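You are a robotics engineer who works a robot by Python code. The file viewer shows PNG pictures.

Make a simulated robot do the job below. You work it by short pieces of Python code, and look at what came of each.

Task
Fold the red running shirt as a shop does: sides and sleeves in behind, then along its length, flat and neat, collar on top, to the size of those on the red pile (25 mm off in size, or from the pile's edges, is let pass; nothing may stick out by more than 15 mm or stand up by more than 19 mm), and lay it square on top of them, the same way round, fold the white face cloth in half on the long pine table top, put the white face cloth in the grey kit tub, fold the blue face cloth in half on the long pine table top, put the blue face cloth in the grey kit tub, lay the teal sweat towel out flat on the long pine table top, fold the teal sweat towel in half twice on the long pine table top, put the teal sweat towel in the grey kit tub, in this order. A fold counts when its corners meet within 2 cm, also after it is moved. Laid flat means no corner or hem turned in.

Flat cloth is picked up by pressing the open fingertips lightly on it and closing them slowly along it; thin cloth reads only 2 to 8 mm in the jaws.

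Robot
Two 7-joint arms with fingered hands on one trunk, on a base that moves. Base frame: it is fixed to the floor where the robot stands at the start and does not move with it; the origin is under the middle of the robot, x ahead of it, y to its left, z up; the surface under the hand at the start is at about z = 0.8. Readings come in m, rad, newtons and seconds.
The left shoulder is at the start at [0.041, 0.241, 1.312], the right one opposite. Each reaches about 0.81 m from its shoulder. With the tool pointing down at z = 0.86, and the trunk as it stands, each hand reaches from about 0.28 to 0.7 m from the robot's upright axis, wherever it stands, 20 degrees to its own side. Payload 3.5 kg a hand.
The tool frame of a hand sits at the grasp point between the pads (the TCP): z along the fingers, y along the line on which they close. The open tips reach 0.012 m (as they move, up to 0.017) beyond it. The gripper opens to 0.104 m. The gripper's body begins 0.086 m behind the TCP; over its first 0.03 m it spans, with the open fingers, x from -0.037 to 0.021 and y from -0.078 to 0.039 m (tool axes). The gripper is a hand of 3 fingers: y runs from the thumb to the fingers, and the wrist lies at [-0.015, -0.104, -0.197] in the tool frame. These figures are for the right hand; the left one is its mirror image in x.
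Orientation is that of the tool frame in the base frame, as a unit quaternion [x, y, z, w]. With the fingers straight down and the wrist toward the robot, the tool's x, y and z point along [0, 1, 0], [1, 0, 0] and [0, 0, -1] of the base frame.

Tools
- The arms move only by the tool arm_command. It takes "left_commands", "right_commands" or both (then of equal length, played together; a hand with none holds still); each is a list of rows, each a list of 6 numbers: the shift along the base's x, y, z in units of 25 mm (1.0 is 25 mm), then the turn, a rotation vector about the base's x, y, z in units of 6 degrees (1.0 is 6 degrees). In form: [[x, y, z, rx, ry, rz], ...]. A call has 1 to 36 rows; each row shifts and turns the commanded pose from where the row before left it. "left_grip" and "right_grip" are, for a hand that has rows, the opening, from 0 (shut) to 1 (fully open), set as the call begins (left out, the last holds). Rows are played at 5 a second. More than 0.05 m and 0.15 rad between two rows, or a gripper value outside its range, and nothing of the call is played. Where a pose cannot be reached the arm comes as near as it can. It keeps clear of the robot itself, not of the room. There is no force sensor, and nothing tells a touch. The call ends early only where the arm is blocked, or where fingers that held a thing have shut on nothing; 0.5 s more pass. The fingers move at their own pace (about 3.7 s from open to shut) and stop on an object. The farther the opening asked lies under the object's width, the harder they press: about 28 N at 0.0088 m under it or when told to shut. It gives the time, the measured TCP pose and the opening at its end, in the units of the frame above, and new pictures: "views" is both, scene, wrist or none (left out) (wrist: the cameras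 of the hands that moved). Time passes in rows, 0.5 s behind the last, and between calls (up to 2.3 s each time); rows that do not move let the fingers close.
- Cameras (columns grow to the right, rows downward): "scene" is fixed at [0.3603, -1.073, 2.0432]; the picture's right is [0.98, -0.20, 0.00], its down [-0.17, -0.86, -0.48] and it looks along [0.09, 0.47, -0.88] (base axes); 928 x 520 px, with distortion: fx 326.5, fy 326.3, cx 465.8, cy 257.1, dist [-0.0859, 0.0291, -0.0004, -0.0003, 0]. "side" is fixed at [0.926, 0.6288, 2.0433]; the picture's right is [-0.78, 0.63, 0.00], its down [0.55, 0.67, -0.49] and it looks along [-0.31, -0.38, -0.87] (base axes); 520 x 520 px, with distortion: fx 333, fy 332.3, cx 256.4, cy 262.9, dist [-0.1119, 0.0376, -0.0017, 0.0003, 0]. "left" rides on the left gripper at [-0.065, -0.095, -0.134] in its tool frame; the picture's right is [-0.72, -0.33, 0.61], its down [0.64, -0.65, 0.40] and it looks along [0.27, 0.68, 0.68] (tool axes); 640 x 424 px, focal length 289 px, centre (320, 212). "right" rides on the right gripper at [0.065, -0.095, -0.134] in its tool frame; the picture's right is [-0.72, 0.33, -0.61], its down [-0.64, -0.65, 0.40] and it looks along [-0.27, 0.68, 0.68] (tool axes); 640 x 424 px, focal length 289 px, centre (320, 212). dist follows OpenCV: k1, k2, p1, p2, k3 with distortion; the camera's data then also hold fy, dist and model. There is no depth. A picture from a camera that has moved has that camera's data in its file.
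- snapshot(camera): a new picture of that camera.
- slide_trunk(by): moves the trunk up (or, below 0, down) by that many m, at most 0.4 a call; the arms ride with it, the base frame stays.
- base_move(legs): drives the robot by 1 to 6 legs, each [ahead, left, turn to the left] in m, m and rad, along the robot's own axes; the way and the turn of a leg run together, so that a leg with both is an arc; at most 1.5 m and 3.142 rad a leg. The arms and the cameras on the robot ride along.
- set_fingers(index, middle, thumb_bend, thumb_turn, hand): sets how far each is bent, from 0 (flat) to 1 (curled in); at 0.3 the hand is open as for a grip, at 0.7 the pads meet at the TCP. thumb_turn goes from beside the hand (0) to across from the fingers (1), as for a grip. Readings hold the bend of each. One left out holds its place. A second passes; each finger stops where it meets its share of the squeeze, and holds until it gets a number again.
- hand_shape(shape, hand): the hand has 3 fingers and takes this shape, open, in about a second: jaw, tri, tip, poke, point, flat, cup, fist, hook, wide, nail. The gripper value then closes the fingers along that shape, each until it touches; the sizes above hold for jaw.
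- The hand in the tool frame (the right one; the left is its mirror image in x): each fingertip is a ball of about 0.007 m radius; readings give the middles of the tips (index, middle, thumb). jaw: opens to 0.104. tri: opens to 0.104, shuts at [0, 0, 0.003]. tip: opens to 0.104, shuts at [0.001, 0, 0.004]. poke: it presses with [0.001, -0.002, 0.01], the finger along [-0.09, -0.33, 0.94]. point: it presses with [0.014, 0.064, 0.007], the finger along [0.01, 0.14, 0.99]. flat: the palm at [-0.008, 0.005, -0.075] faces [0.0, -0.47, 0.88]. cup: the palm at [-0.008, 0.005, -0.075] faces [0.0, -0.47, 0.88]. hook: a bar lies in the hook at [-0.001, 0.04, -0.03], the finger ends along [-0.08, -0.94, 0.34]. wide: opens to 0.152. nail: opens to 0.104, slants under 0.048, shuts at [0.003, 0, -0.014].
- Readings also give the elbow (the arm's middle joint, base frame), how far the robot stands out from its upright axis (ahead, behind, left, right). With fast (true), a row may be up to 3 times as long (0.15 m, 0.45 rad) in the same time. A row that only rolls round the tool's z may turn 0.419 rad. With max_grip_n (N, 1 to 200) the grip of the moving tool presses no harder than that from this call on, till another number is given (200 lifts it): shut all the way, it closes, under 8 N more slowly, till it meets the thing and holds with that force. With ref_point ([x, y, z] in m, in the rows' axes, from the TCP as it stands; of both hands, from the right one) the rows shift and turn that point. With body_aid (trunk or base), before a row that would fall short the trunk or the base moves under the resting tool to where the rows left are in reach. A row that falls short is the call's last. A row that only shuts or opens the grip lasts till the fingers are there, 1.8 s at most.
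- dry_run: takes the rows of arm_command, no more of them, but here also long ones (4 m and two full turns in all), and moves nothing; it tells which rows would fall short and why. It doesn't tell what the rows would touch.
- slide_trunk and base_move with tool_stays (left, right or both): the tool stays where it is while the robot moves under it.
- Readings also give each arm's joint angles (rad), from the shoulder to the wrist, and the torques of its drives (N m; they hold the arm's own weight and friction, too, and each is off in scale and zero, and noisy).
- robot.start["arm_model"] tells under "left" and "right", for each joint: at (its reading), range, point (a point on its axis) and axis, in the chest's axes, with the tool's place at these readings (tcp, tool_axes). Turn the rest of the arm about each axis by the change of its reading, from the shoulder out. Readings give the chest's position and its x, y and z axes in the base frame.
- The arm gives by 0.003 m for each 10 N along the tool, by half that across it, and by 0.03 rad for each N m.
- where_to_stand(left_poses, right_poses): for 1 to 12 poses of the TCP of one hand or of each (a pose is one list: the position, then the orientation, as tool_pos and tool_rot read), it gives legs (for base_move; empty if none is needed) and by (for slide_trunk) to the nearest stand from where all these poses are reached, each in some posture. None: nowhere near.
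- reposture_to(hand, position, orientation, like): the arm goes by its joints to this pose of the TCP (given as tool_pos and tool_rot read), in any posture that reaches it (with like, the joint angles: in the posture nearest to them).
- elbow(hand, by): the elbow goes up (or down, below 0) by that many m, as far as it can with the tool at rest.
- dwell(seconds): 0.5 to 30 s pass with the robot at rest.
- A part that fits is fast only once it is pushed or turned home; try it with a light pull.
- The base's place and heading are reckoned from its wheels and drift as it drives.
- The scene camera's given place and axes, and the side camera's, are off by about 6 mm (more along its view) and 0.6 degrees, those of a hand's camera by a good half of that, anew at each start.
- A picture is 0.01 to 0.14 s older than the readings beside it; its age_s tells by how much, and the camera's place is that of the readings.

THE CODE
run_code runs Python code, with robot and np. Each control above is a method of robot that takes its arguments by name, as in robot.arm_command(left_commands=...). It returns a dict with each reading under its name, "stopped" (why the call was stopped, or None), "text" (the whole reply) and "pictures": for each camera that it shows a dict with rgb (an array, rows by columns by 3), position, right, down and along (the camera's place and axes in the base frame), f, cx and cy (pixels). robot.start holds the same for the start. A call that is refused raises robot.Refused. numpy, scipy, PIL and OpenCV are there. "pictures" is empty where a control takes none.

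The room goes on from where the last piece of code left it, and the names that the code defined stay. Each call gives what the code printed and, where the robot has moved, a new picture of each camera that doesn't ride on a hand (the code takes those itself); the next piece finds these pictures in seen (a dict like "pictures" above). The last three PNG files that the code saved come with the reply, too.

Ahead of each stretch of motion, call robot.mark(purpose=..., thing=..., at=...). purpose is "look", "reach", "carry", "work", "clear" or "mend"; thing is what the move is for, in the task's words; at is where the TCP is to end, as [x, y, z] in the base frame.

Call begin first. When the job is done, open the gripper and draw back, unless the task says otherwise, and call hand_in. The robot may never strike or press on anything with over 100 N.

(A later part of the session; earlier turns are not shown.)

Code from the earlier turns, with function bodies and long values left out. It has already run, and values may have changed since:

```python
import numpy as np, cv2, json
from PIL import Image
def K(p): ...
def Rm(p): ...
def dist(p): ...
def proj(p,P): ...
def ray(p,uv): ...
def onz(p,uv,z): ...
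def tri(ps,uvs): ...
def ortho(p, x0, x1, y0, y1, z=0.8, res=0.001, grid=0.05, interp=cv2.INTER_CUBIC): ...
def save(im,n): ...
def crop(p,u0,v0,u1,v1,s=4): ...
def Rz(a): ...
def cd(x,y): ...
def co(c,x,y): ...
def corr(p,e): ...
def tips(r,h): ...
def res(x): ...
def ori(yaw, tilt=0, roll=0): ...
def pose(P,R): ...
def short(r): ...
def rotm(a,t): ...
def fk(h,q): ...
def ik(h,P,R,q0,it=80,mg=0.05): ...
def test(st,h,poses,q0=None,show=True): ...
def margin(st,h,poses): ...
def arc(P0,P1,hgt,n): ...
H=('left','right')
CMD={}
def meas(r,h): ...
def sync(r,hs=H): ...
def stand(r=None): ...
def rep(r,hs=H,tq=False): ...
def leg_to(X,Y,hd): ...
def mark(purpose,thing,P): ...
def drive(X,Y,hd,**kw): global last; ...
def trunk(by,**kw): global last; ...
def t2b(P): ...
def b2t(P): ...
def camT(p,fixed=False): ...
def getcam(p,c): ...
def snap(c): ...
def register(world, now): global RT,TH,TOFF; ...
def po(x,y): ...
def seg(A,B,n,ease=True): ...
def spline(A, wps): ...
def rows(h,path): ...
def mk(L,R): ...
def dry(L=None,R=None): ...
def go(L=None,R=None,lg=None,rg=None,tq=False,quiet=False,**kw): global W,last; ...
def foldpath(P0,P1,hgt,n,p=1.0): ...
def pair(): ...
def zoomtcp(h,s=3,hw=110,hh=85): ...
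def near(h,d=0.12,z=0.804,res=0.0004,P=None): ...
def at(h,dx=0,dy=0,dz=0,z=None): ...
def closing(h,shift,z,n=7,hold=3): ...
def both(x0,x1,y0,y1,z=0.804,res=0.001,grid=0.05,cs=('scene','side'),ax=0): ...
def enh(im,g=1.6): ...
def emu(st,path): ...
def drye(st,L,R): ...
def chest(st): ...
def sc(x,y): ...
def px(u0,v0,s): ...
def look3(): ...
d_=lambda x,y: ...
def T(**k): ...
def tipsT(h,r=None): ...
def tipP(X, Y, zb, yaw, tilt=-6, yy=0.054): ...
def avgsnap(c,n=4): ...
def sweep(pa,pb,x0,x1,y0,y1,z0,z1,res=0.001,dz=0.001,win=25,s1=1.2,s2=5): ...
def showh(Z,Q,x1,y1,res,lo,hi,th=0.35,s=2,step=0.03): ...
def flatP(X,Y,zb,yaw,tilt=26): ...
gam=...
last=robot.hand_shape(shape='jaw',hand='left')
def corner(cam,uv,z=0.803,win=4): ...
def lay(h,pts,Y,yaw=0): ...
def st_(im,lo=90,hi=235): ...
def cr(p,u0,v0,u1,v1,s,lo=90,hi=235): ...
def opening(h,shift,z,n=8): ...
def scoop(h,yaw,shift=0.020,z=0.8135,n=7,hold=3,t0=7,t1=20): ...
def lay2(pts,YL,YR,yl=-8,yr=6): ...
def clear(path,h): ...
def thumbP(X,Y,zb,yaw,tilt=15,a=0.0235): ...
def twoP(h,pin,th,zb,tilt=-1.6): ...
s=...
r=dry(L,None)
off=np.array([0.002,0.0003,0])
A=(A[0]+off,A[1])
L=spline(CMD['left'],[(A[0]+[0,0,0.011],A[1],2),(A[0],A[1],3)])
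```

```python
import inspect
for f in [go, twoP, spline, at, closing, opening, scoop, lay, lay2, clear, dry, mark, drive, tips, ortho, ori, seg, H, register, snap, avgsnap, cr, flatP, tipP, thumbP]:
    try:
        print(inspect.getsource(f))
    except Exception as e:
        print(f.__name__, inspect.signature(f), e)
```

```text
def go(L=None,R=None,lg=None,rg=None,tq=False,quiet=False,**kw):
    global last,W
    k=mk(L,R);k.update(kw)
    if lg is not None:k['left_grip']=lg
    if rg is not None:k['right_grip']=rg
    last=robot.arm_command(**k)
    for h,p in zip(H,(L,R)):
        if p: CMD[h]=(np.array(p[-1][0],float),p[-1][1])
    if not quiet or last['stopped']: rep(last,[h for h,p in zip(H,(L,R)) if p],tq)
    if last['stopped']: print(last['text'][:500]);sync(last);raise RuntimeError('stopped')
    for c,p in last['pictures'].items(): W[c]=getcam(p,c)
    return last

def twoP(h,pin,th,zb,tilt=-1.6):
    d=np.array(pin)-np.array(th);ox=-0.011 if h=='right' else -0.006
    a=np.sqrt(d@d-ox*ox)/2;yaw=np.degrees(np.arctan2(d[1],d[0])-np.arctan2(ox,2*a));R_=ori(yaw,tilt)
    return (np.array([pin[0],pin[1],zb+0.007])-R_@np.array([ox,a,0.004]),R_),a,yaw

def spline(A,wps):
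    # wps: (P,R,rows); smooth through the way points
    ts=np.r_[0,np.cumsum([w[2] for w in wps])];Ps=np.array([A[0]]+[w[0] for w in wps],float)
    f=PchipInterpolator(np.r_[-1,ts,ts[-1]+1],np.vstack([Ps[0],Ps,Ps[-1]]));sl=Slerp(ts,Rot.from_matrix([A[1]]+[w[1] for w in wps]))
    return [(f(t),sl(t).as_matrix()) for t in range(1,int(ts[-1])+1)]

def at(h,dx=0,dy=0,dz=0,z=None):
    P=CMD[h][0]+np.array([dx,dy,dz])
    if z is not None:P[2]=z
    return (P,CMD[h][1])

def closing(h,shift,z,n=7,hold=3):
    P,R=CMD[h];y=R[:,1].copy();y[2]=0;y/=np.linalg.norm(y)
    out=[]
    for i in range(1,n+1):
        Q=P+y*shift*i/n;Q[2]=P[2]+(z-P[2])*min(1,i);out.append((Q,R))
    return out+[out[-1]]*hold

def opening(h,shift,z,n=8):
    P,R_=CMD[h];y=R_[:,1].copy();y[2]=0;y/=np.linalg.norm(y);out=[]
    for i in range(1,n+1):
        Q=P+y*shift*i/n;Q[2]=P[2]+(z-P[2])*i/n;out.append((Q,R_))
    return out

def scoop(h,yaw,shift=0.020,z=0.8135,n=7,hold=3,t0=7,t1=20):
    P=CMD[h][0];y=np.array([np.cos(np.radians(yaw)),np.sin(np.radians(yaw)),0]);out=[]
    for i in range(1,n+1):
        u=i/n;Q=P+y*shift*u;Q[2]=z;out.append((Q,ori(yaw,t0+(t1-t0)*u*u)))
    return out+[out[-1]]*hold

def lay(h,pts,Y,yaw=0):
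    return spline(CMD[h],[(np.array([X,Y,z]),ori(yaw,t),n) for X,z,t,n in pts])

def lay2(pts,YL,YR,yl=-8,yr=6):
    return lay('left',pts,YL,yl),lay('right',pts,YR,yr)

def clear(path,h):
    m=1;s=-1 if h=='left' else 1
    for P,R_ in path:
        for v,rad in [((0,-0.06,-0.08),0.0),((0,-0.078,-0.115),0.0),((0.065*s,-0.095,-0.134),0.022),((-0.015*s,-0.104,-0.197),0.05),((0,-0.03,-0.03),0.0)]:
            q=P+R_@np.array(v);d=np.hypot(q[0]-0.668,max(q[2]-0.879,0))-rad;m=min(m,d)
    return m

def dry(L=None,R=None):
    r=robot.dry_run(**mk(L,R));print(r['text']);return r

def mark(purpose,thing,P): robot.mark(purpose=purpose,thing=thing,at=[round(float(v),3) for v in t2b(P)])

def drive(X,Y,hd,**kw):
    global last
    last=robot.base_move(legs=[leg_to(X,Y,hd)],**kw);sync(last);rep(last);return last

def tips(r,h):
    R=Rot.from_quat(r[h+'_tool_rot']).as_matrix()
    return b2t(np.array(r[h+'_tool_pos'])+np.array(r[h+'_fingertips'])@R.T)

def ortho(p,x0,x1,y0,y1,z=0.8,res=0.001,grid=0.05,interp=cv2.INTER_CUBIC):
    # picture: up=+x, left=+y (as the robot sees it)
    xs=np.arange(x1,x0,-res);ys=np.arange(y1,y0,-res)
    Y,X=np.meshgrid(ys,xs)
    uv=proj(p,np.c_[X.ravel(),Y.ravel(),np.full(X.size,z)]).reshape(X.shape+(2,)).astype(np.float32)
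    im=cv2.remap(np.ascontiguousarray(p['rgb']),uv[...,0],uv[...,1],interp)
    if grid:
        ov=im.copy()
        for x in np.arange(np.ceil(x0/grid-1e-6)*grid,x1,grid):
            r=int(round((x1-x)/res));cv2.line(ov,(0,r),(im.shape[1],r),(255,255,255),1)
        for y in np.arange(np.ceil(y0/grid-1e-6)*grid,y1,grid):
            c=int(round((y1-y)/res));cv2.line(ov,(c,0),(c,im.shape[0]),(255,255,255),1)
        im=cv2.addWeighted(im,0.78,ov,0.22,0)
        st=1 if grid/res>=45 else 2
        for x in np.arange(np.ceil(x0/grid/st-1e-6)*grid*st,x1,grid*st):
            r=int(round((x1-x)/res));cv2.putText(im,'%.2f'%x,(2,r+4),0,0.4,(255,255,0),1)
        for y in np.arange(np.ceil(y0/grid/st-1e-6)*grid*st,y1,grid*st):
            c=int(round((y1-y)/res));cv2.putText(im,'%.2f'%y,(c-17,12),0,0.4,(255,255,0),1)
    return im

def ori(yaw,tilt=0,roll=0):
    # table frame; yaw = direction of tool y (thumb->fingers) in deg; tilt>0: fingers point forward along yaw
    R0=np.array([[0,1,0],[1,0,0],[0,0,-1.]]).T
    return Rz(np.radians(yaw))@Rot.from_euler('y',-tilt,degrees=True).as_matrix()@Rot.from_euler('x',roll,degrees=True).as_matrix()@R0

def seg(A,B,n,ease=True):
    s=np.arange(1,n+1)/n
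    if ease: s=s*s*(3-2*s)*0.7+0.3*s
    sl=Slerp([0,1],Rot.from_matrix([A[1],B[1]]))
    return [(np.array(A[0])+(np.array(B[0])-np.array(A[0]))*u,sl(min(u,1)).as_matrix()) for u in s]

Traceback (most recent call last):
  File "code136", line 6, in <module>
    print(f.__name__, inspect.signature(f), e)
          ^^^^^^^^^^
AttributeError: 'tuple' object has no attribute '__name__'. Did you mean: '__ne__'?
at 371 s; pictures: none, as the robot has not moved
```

```python
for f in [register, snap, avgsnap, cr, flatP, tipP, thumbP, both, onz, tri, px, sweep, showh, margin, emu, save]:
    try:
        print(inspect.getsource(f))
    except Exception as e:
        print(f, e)
a=avgsnap('left',3)
save(cv2.resize(a['rgb'],None,fx=2,fy=2,interpolation=cv2.INTER_CUBIC),'a')
s=avgsnap('scene',3)
save(ortho(s,0.62,1.02,-0.95,-0.40,0.812,0.0005),'b')
print(CMD['left'],tips(last,'left'))
```

```text
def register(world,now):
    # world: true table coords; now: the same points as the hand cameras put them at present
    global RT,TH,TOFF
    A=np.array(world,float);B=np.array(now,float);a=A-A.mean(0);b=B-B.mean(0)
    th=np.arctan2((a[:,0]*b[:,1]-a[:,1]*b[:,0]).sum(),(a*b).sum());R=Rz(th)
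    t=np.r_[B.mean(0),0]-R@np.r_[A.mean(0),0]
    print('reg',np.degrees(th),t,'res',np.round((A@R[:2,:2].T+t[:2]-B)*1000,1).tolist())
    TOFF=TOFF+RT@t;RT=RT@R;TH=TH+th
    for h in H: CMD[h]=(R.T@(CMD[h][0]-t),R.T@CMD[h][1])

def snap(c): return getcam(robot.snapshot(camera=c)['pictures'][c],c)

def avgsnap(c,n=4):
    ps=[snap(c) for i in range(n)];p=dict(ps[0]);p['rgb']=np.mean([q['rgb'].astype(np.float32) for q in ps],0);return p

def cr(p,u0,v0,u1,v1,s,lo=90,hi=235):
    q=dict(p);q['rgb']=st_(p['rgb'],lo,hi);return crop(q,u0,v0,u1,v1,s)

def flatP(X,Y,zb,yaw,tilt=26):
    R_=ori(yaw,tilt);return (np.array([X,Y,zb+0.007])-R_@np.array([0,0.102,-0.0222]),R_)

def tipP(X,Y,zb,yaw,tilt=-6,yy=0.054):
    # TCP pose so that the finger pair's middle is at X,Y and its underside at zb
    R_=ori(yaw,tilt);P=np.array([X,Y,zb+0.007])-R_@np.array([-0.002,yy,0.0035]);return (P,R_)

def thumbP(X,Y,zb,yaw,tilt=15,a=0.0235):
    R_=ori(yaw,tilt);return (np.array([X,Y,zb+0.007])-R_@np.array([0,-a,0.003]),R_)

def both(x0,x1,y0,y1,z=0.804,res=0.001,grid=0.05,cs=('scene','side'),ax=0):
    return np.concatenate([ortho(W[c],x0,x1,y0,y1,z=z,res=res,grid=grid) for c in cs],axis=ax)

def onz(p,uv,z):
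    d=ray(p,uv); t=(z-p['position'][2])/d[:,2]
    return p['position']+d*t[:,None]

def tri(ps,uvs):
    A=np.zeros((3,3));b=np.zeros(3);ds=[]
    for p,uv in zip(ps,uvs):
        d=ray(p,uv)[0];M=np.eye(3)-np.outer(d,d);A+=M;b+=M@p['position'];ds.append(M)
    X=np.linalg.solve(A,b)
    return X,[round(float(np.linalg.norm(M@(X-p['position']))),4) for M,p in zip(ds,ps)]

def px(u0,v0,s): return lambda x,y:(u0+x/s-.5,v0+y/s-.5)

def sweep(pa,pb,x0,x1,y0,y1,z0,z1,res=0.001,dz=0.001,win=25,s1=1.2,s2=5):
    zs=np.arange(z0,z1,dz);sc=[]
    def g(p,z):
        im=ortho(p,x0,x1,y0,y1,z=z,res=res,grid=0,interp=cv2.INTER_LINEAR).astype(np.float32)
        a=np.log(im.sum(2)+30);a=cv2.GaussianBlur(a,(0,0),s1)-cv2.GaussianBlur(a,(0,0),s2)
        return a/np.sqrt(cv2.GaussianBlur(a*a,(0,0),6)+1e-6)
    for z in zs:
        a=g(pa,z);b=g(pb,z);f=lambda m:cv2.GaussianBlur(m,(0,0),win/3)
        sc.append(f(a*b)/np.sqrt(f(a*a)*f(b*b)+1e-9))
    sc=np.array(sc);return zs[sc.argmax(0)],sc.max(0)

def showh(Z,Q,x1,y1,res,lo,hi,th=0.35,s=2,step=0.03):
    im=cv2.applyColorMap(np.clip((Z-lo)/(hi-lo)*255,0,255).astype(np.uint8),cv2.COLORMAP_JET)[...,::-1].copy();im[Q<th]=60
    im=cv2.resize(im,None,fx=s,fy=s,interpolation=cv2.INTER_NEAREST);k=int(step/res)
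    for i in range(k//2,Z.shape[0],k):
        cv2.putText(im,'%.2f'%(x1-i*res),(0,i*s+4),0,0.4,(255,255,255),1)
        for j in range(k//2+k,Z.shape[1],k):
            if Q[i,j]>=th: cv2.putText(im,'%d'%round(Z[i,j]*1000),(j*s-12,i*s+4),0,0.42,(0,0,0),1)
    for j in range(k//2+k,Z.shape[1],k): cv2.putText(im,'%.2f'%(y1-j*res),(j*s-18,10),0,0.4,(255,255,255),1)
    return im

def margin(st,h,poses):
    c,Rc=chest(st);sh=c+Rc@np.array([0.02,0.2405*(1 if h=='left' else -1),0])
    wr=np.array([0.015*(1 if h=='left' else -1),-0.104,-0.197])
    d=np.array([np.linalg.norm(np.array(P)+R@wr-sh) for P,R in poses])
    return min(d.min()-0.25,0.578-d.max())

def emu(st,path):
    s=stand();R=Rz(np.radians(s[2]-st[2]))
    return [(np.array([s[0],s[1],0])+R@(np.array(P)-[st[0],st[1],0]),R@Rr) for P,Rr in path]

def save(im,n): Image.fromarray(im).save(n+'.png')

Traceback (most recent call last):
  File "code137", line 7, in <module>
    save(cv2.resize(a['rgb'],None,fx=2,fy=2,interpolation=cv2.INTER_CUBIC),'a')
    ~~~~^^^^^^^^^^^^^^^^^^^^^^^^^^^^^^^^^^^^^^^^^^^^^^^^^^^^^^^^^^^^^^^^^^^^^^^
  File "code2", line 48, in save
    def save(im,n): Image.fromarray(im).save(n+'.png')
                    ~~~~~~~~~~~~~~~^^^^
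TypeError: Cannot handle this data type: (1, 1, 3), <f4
at 371 s; pictures: none, as the robot has not moved
```

```python
def save(im,n): Image.fromarray(np.clip(im,0,255).astype(np.uint8)).save(n+'.png')
a=avgsnap('left',3)
save(cv2.resize(a['rgb'],None,fx=2,fy=2,interpolation=cv2.INTER_CUBIC),'a')
s=avgsnap('scene',3)
save(ortho(s,0.62,1.02,-0.95,-0.40,0.812,0.0005),'b')
save(ortho(a,0.72,0.90,-0.62,-0.45,0.810,0.0002,grid=0.01),'c')
print(CMD['left'],tips(last,'left'))
```

```text
(array([ 0.80843544, -0.51189241,  0.82201038]), array([[-3.93410787e-01,  9.19004351e-01, -2.56701159e-02],
       [ 9.19362797e-01,  3.93257402e-01, -1.09846739e-02],
       [-1.73472348e-18, -2.79216387e-02, -9.99610115e-01]])) [[ 0.84183007 -0.50310941  0.81734881]
 [ 0.83558402 -0.48761739  0.8171158 ]
 [ 0.77409051 -0.52584414  0.8203875 ]]
at 371 s; pictures: a.png, b.png, c.png
```

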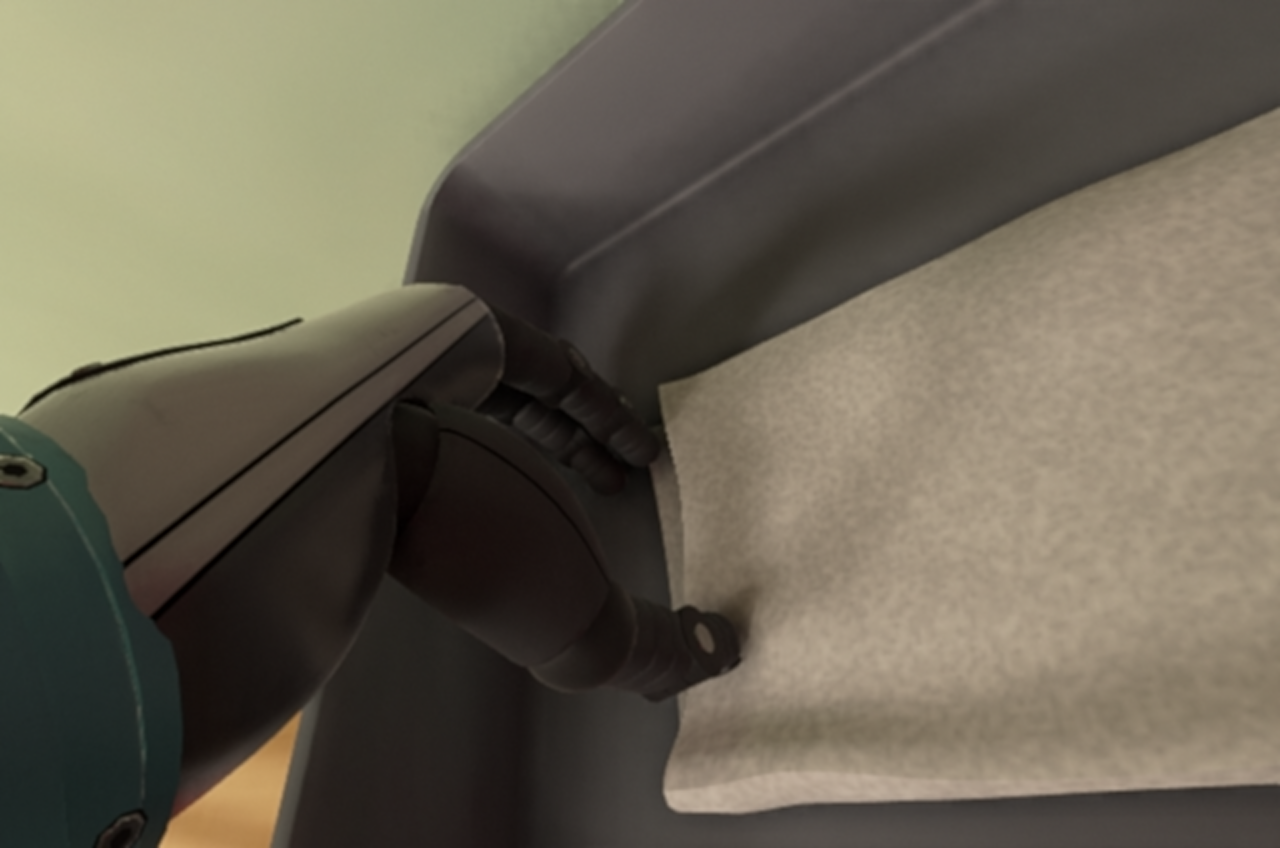

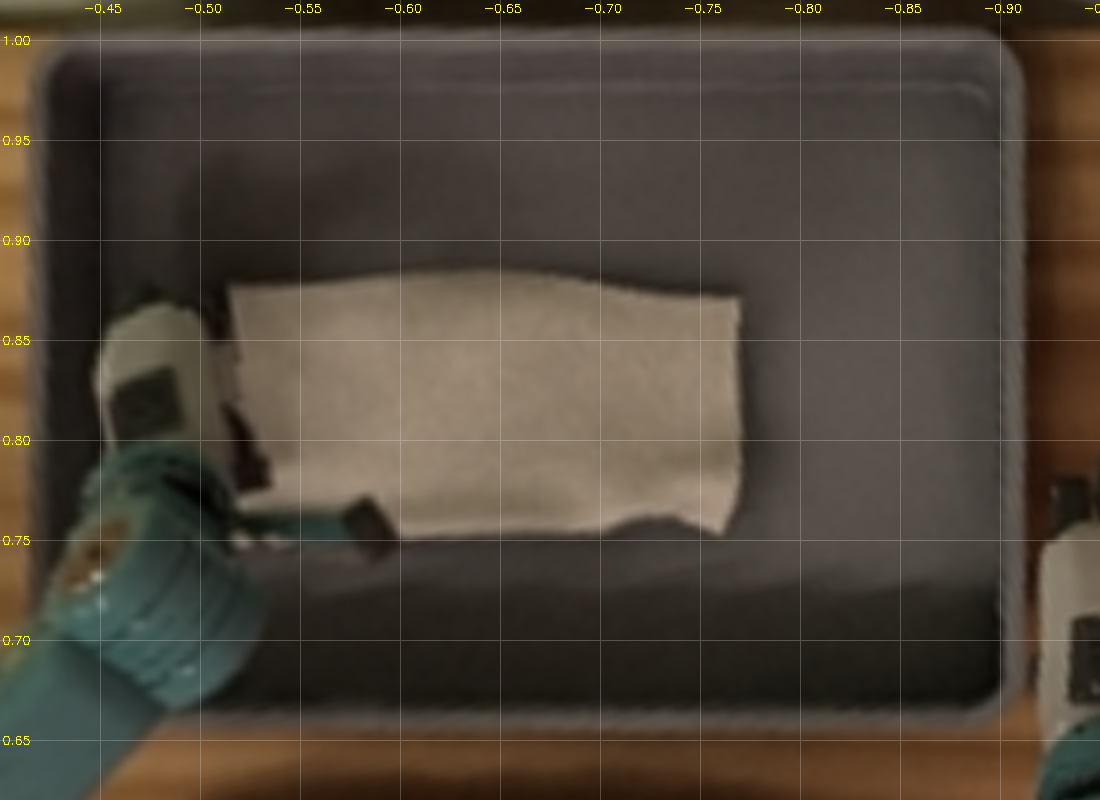

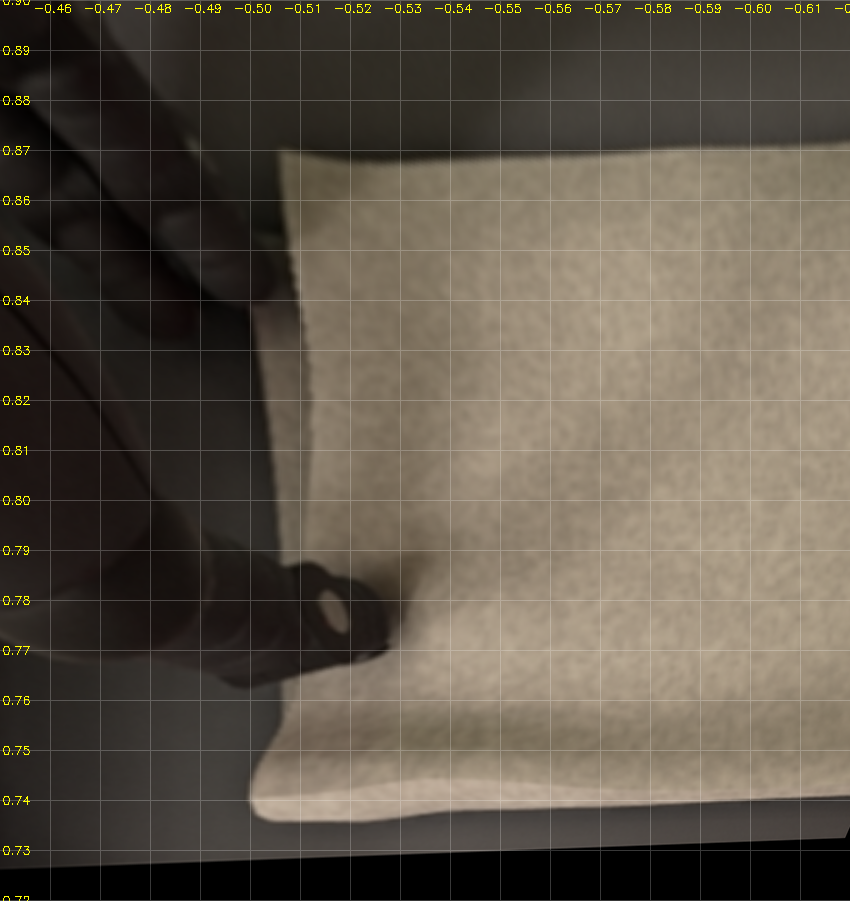

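```python
p=at('left',dy=-0.0012,dz=-0.0027)
mark('work','white face cloth',p[0])
go(L=[p,p],tq=True,views='wrist')
print(tips(last,'left'))
a=avgsnap('left',3)
save(ortho(a,0.72,0.90,-0.62,-0.45,0.810,0.0002,grid=0.01),'c')
```

```text
t 371.1 stopped None stand [  0.045  -0.656 -17.938  -0.186]
  left [ 0.8082 -0.5125  0.8205] d(mm) [-0.2  0.6  1.2] drot [ 0.2  0.2 -0.2] w 0.0551 tipz [0.8085 0.8083 0.8116] q [ 1.44  0.67 -1.3   1.14  0.73 -1.28  1.25]
    tq [19.14, 0.6, 5.67, 1.19, -0.57, 0.38, 0.11] tips [[-0.0053, 0.0347, 0.0039], [0.0114, 0.035, 0.0042], [0.0002, -0.0366, 0.003]] bend [0.48, 0.48, 0.5, 1.0]
[[ 0.8421275  -0.50385207  0.81554881]
 [ 0.83588145 -0.48836005  0.8153158 ]
 [ 0.77438794 -0.5265868   0.8185875 ]]
at 371 s; pictures: scene, side, c.png
```

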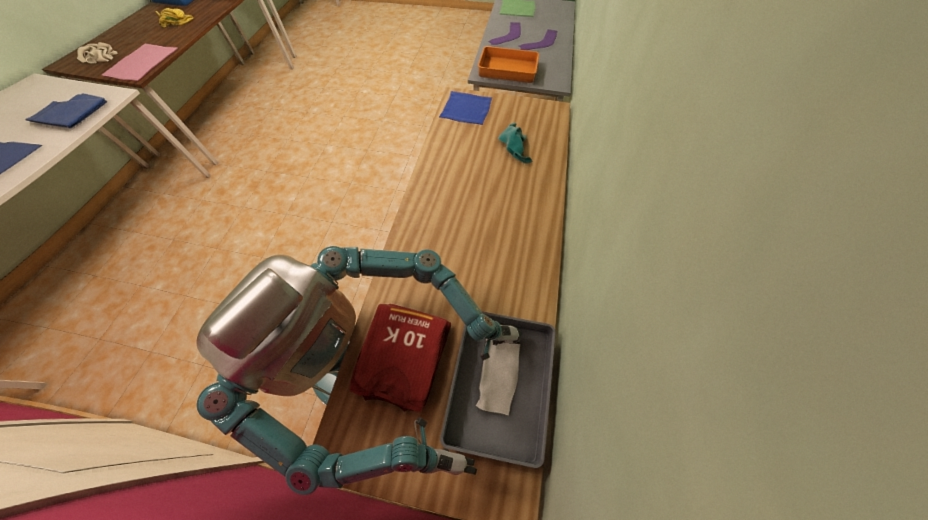

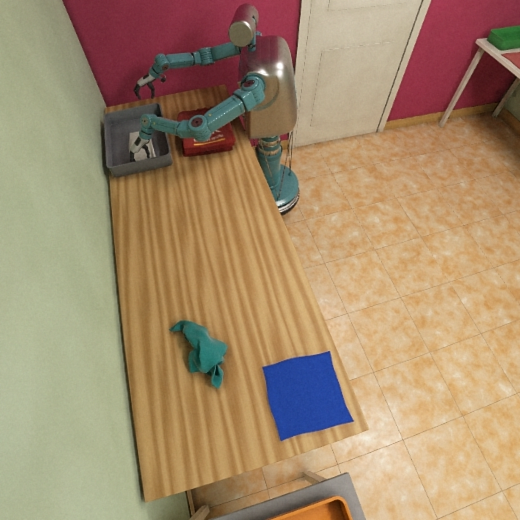

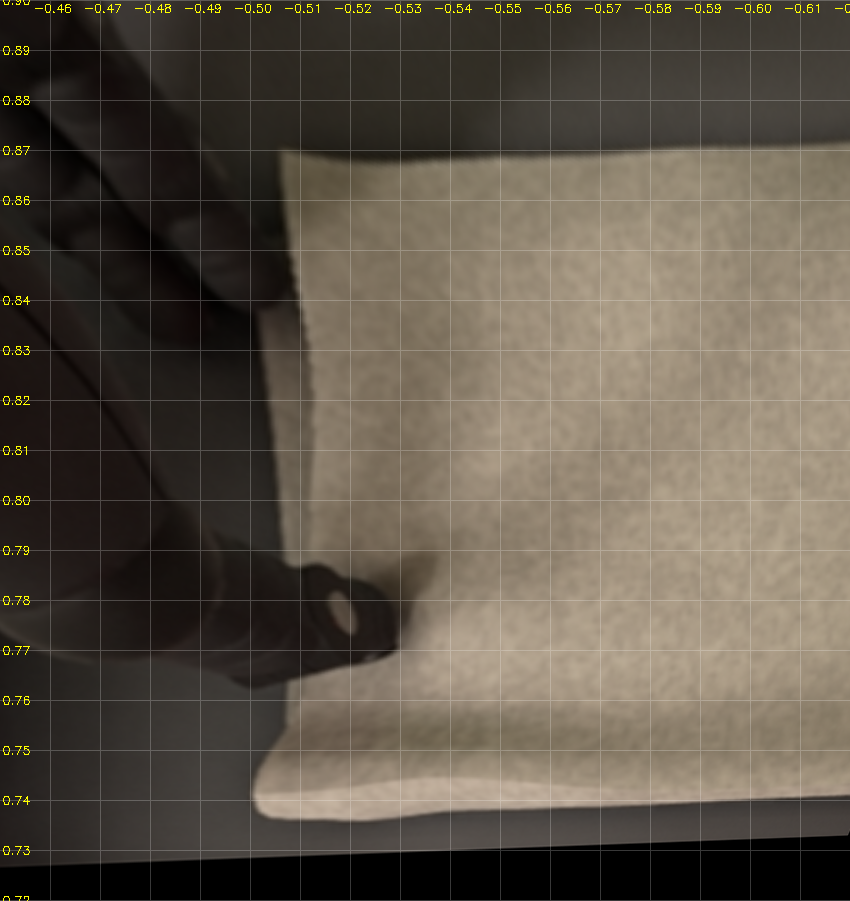

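```python
T=tips(last,'left')
p0,a0,y0=twoP('left',T[0,:2],T[2,:2],0.8085)
p1,a1,y1=twoP('left',T[0,:2],(0.7600,-0.5230),0.8085)
print(p0[0],a0,y0,p1[0],a1,y1,CMD['left'][0])
d=CMD['left'][0]-p0[0];print(d)
R1=Rz(np.radians(y1-y0))@CMD['left'][1]
tgt=(p1[0]+d+np.array([0,0,-0.0005]),R1)
g=0.55+(a1-a0)*2/0.104
print(g,tgt[0])
```

```text
[ 0.807183   -0.51241573  0.82049246] 0.035600268219818126 23.36964690337439 [ 0.80029878 -0.51052237  0.82067277] 0.04205820288439421 17.203981295843974 [ 0.80843544 -0.51309241  0.81931038]
[ 0.00125244 -0.00067668 -0.00118208]
0.6741910512418477 [ 0.80155122 -0.51119906  0.8189907 ]
at 371 s; pictures: none, as the robot has not moved
```

```python
mark('work','white face cloth',tgt[0])
L=seg(CMD['left'],tgt,2,ease=False)+[tgt]*2
go(L=L,lg=0.68,tq=True,views='wrist')
print(tips(last,'left'))
a=avgsnap('left',3)
save(ortho(a,0.72,0.90,-0.62,-0.45,0.810,0.0002,grid=0.01),'c')
save(cv2.resize(a['rgb'],None,fx=2,fy=2,interpolation=cv2.INTER_CUBIC),'a')
```

```text
t 372.4 stopped None stand [  0.045  -0.656 -17.938  -0.186]
  left [ 0.8008 -0.511   0.8198] d(mm) [-0.8  0.2  0.8] drot [0.  0.2 0. ] w 0.0608 tipz [0.8081 0.8092 0.8111] q [ 1.44  0.73 -1.33  1.21  0.77 -1.22  1.19]
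    tq [18.43, 1.19, 5.51, 1.18, -0.42, 0.08, 0.05] tips [[-0.0058, 0.0354, 0.0036], [0.0105, 0.0379, 0.0024], [-0.0007, -0.0362, 0.0028]] bend [0.47, 0.46, 0.46, 0.99]
[[ 0.83619165 -0.50625018  0.81508857]
 [ 0.83383984 -0.48992429  0.8162349 ]
 [ 0.76629955 -0.52234542  0.81812958]]
at 373 s; pictures: scene, side, c.png, a.png
```

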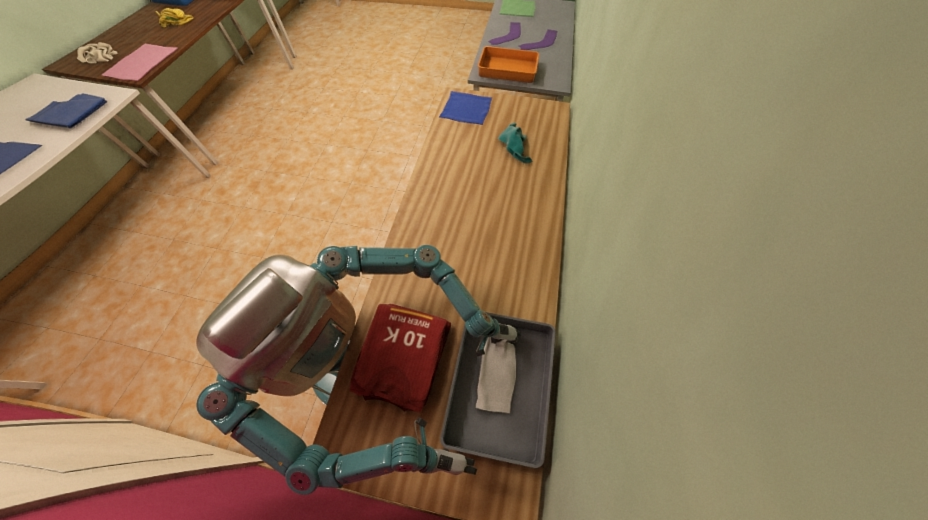

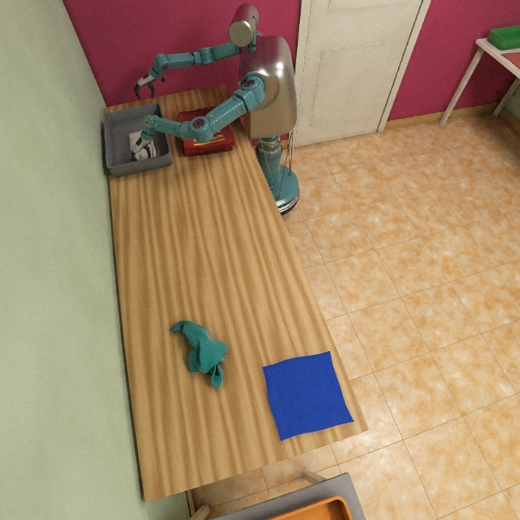

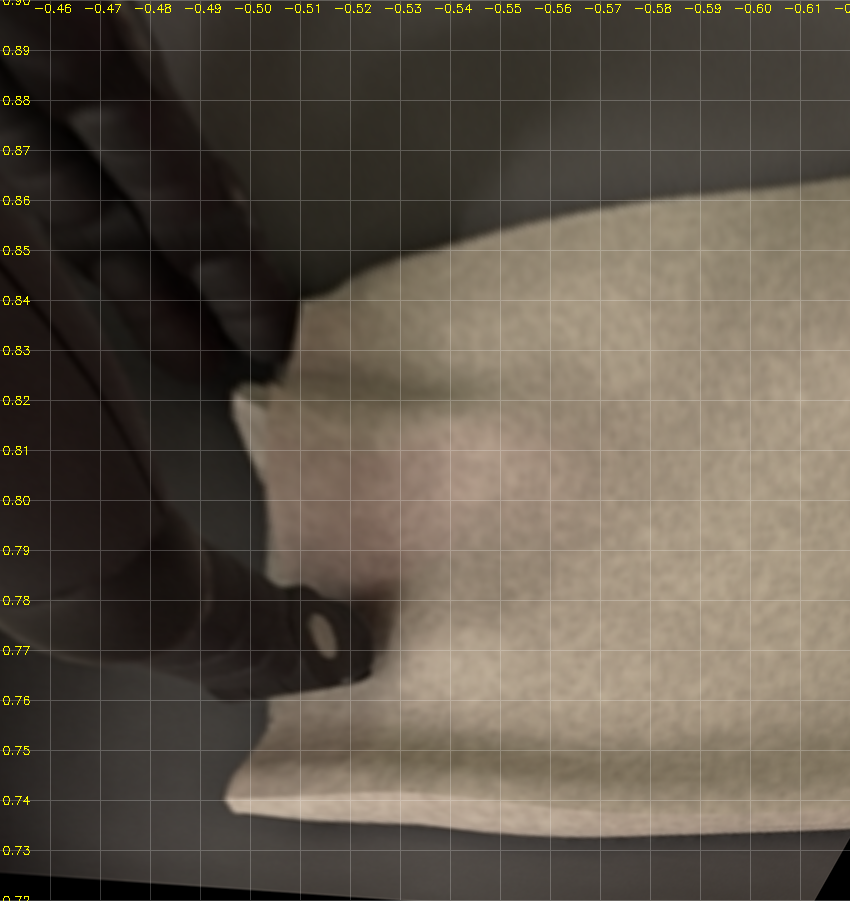

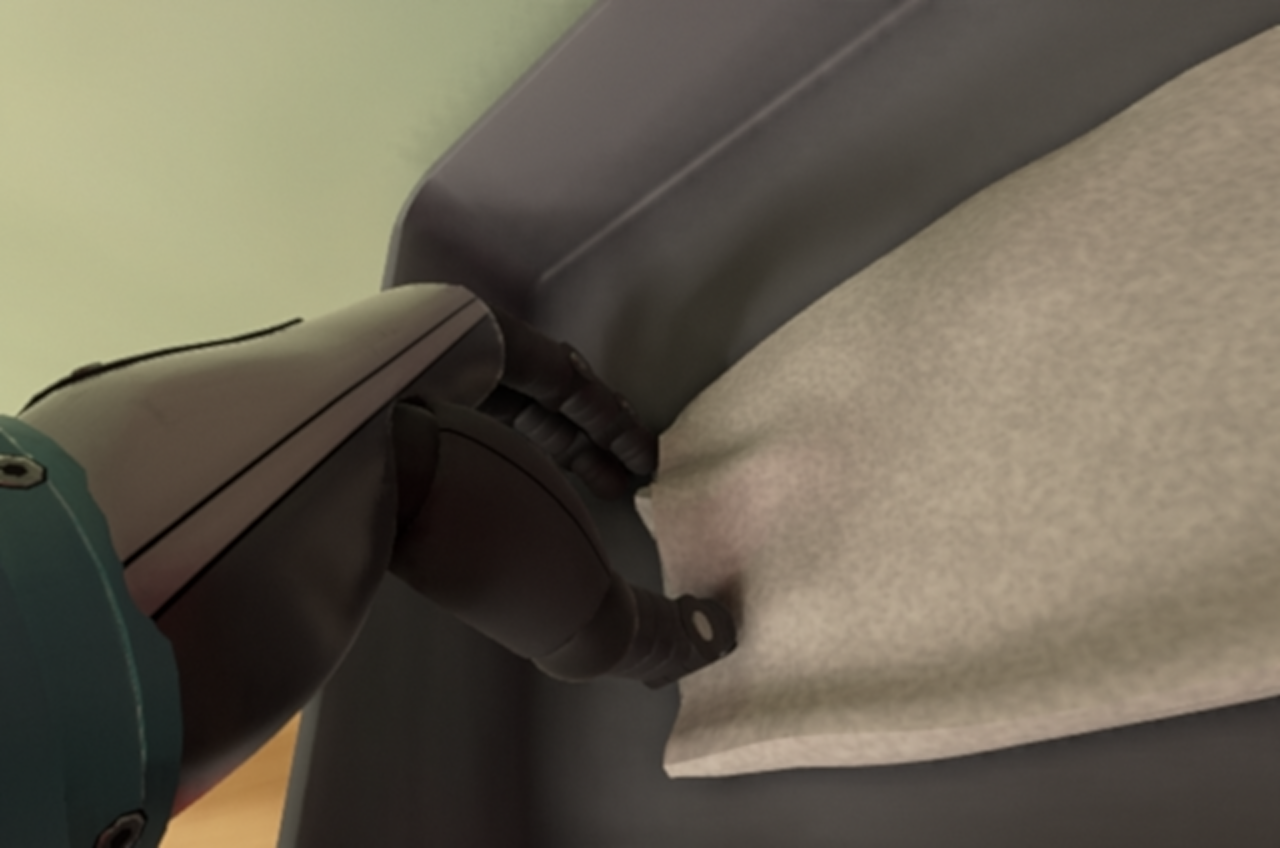

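```python
s=avgsnap('scene',4)
save(ortho(s,0.68,0.94,-0.83,-0.43,0.812,0.0004),'b')
a=avgsnap('left',4)
save(cr(a,280,170,420,400,5,lo=10,hi=200),'a')
r=avgsnap('right',2)
save(cv2.resize(r['rgb'],None,fx=2,fy=2,interpolation=cv2.INTER_CUBIC),'c')
print(a['position'])
print(proj(a,tips(last,'left')))
print(last['text'])
```

```text
[ 0.73090612 -0.59942532  0.9583013 ]
[[320.80662153 221.65097989]
 [302.15772187 233.0465438 ]
 [357.25795863 318.92454224]]
time: 372.4
left_tool_pos: [0.5562, -0.7965, 0.8198]
left_tool_rot: [0.736, 0.677, -0.01, -0.012]
left_grip_width: 0.0608
left_shape: jaw
left_bend: [0.47, 0.46, 0.46, 0.99]
left_fingertips: [[-0.0058, 0.0354, 0.0036], [0.0105, 0.0379, 0.0024], [-0.0007, -0.0362, 0.0028]]
left_joint angles: [1.435, 0.733, -1.333, 1.213, 0.768, -1.222, 1.19]
left_joint torques: [18.43, 1.19, 5.51, 1.18, -0.42, 0.08, 0.05]
left_elbow: [0.321, -0.532, 1.049]
right_tool_pos: [0.326, -1.1526, 0.9148]
right_tool_rot: [0.849, 0.521, 0.043, 0.075]
right_grip_width: 0.0567
right_shape: jaw
right_bend: [0.48, 0.48, 0.48, 1.0]
right_fingertips: [[0.0058, 0.0349, 0.0038], [-0.0113, 0.0372, 0.0048], [0.0001, -0.0363, 0.0031]]
right_joint angles: [1.405, 0.169, -0.976, 1.126, 0.565, -1.147, 0.574]
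right_joint torques: [15.05, -0.82, 3.89, 3.32, -0.24, 0.63, 0.01]
right_elbow: [-0.075, -1.099, 1.03]
left joints allow a turn about the tool's z of: [1.396, -0.873]
trunk travel left (down, up): [-0.221, 0.533]
robot x, y, heading: [-0.1989, -0.65, -0.694]
stands out: [0.79, 0.24, 0.49, 0.35]
chest position: [-0.1411, -0.6972, 1.1269]
chest axes: [[0.7554, -0.6243, -0.1993], [0.6371, 0.7708, 0.0001], [0.1535, -0.1271, 0.9799]]
at 373 s; pictures: b.png, a.png, c.png
```

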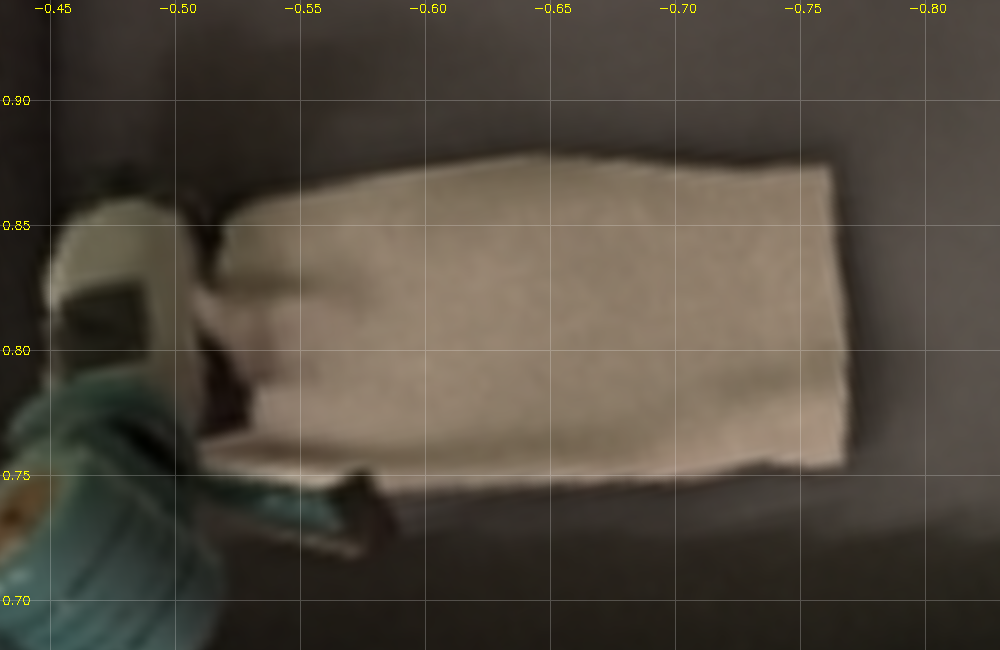

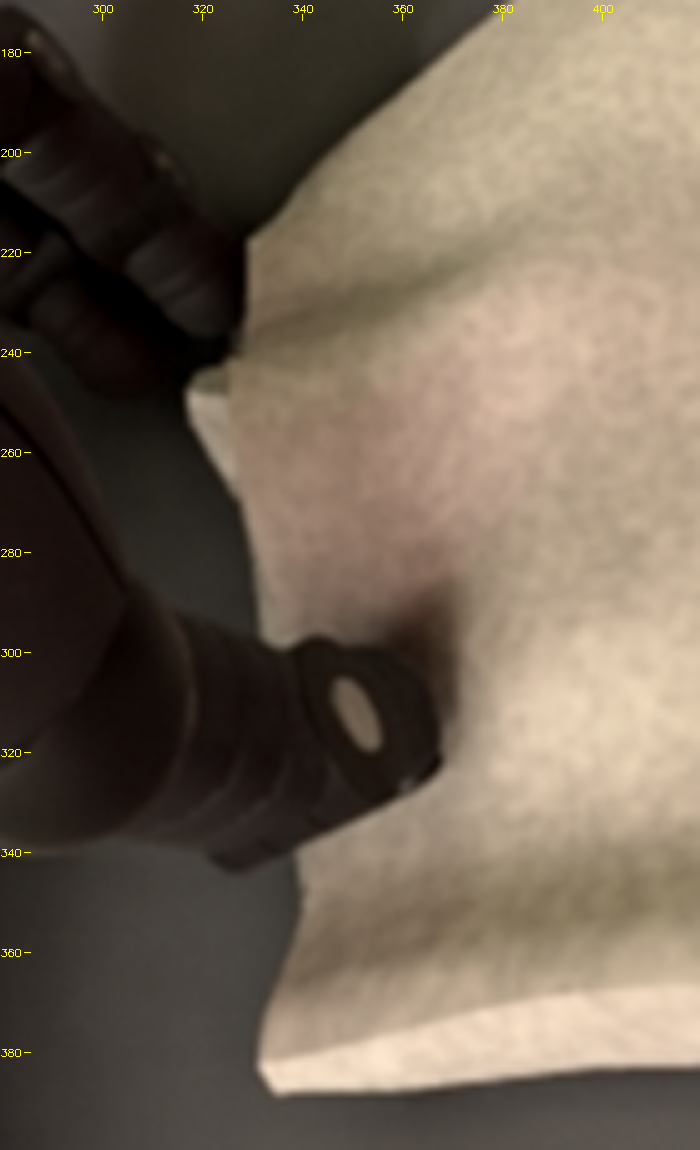

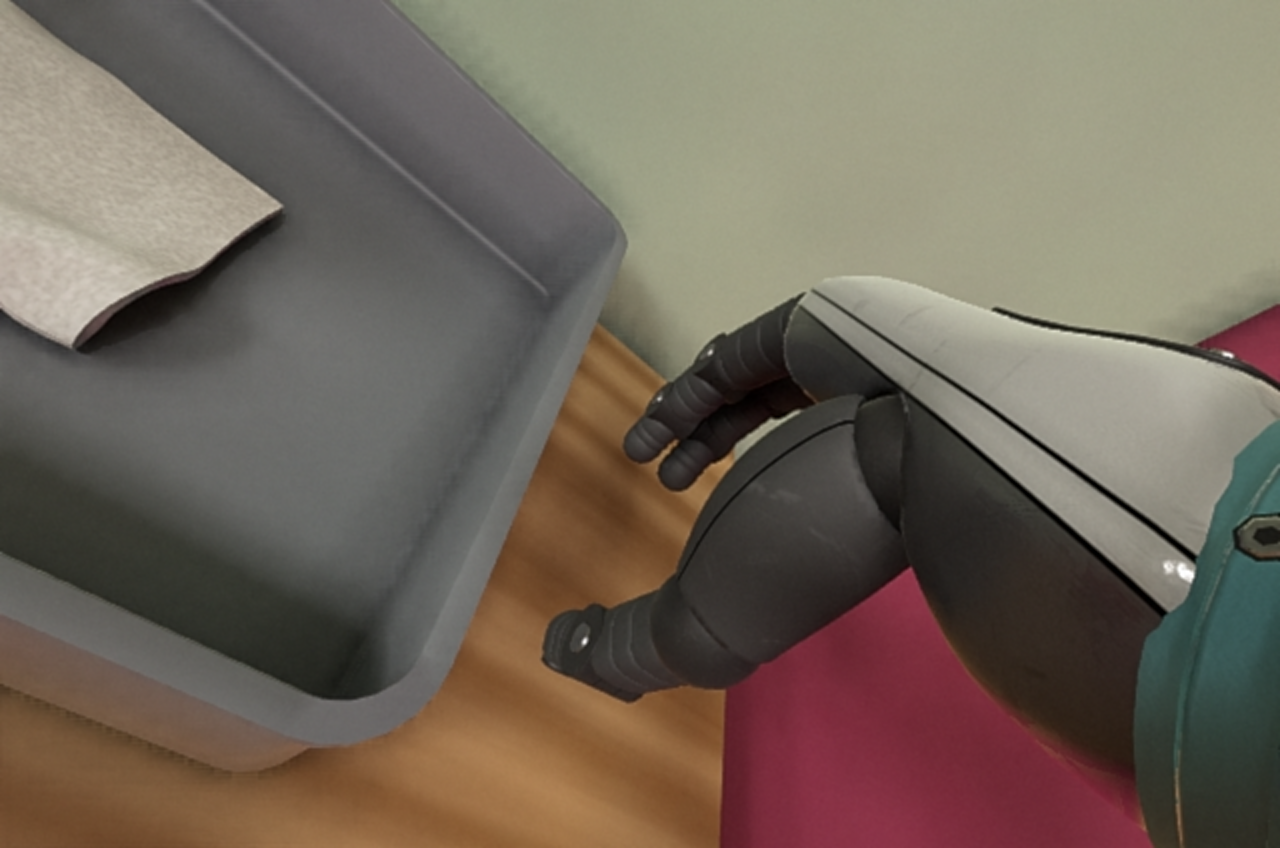

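```python
r=robot.snapshot(camera='left')
print(r['text'])
a=avgsnap('left',4)
save(cr(a,280,170,420,400,5,lo=5,hi=120),'a')
rr=avgsnap('right',4)
save(cr(rr,0,0,200,200,5,lo=30,hi=220),'b')
sd=avgsnap('side',4)
save(cr(sd,115,125,165,175,16,lo=30,hi=230),'c')
```

```text
taken
at 373 s; pictures: a.png, b.png, c.png
```

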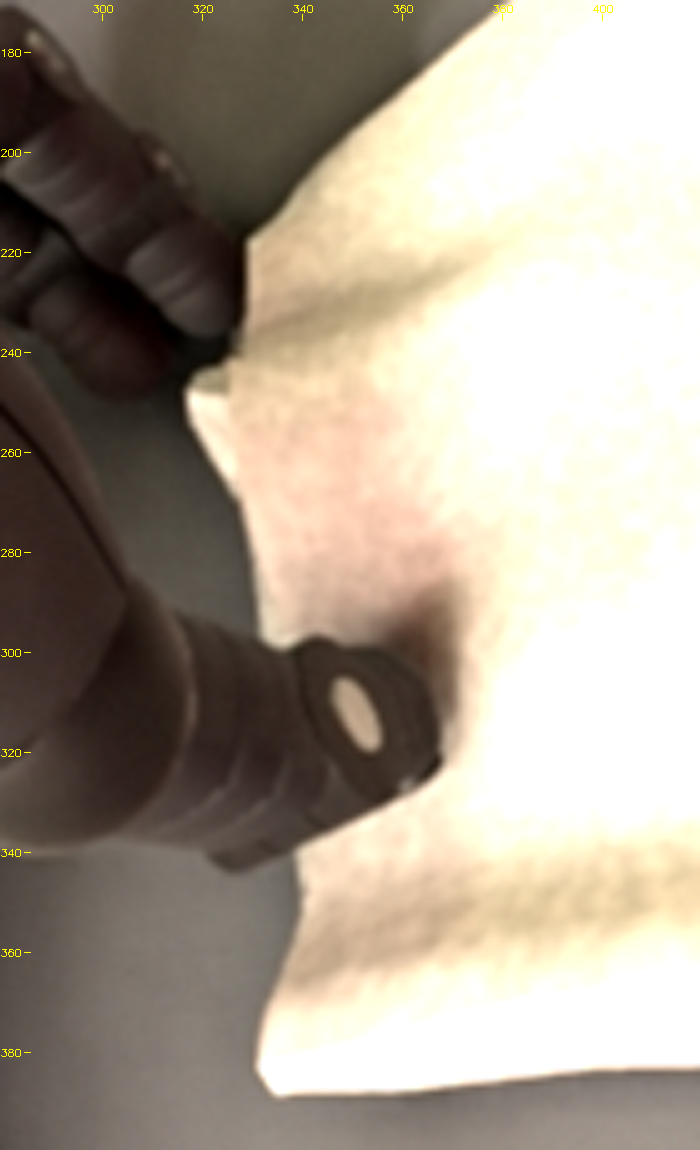

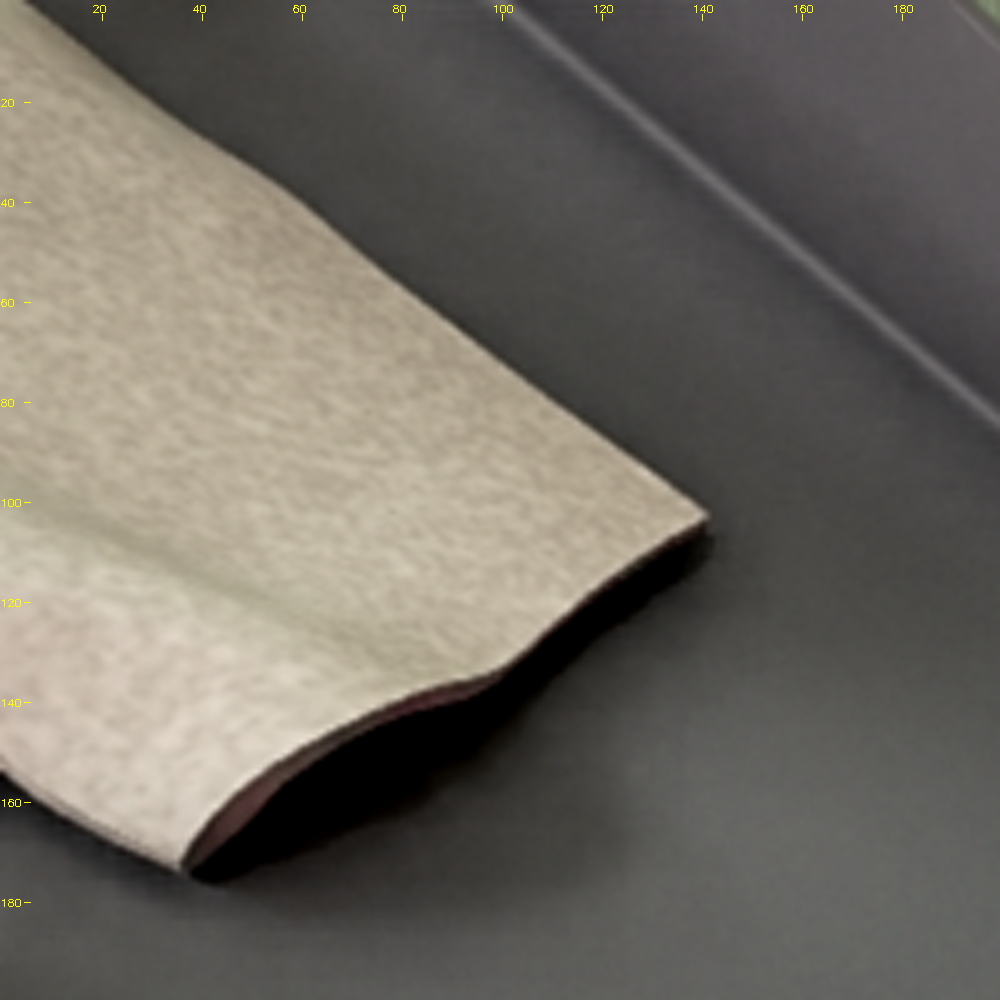

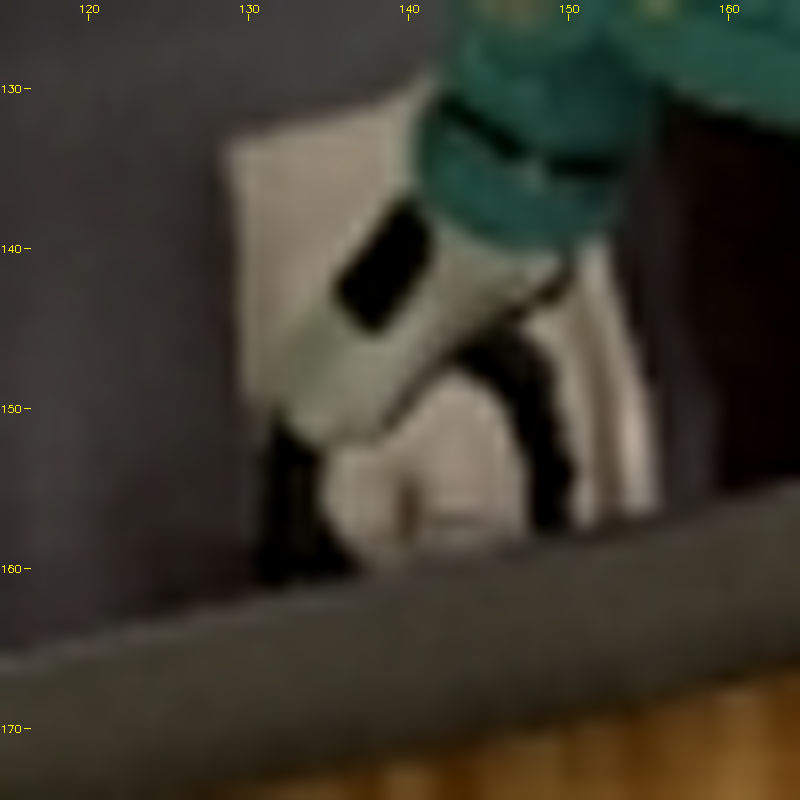

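```python
p=at('left',dz=0.035)
L=spline(CMD['left'],[(at('left',dz=0.008)[0],CMD['left'][1],2),(p[0],p[1],3)])
print(clear(L,'left'))
mark('clear','white face cloth',p[0])
go(L=L,lg=0.6,tq=True,views='wrist')
a=avgsnap('left',4)
save(ortho(a,0.72,0.90,-0.62,-0.45,0.810,0.0002,grid=0.01),'c')
save(cv2.resize(a['rgb'],None,fx=2,fy=2,interpolation=cv2.INTER_CUBIC),'a')
s=avgsnap('scene',4)
save(ortho(s,0.68,0.94,-0.83,-0.43,0.812,0.0004),'b')
```

```text
0.08069406707614302
t 374.2 stopped None stand [  0.045  -0.656 -17.938  -0.186]
  left [ 0.8011 -0.511   0.8544] d(mm) [-0.5  0.2  0.4] drot [0.1 0.2 0. ] w 0.0621 tipz [0.8423 0.8421 0.8458] q [ 1.48  0.75 -1.31  1.25  0.79 -1.3   1.16]
    tq [20.82, 1.44, 6.77, 1.36, -0.51, 0.17, 0.09] tips [[-0.0062, 0.0383, 0.0039], [0.0113, 0.0385, 0.0042], [-0.0001, -0.0389, 0.0028]] bend [0.46, 0.46, 0.46, 0.99]
at 374 s; pictures: scene, side, c.png, a.png, b.png
```

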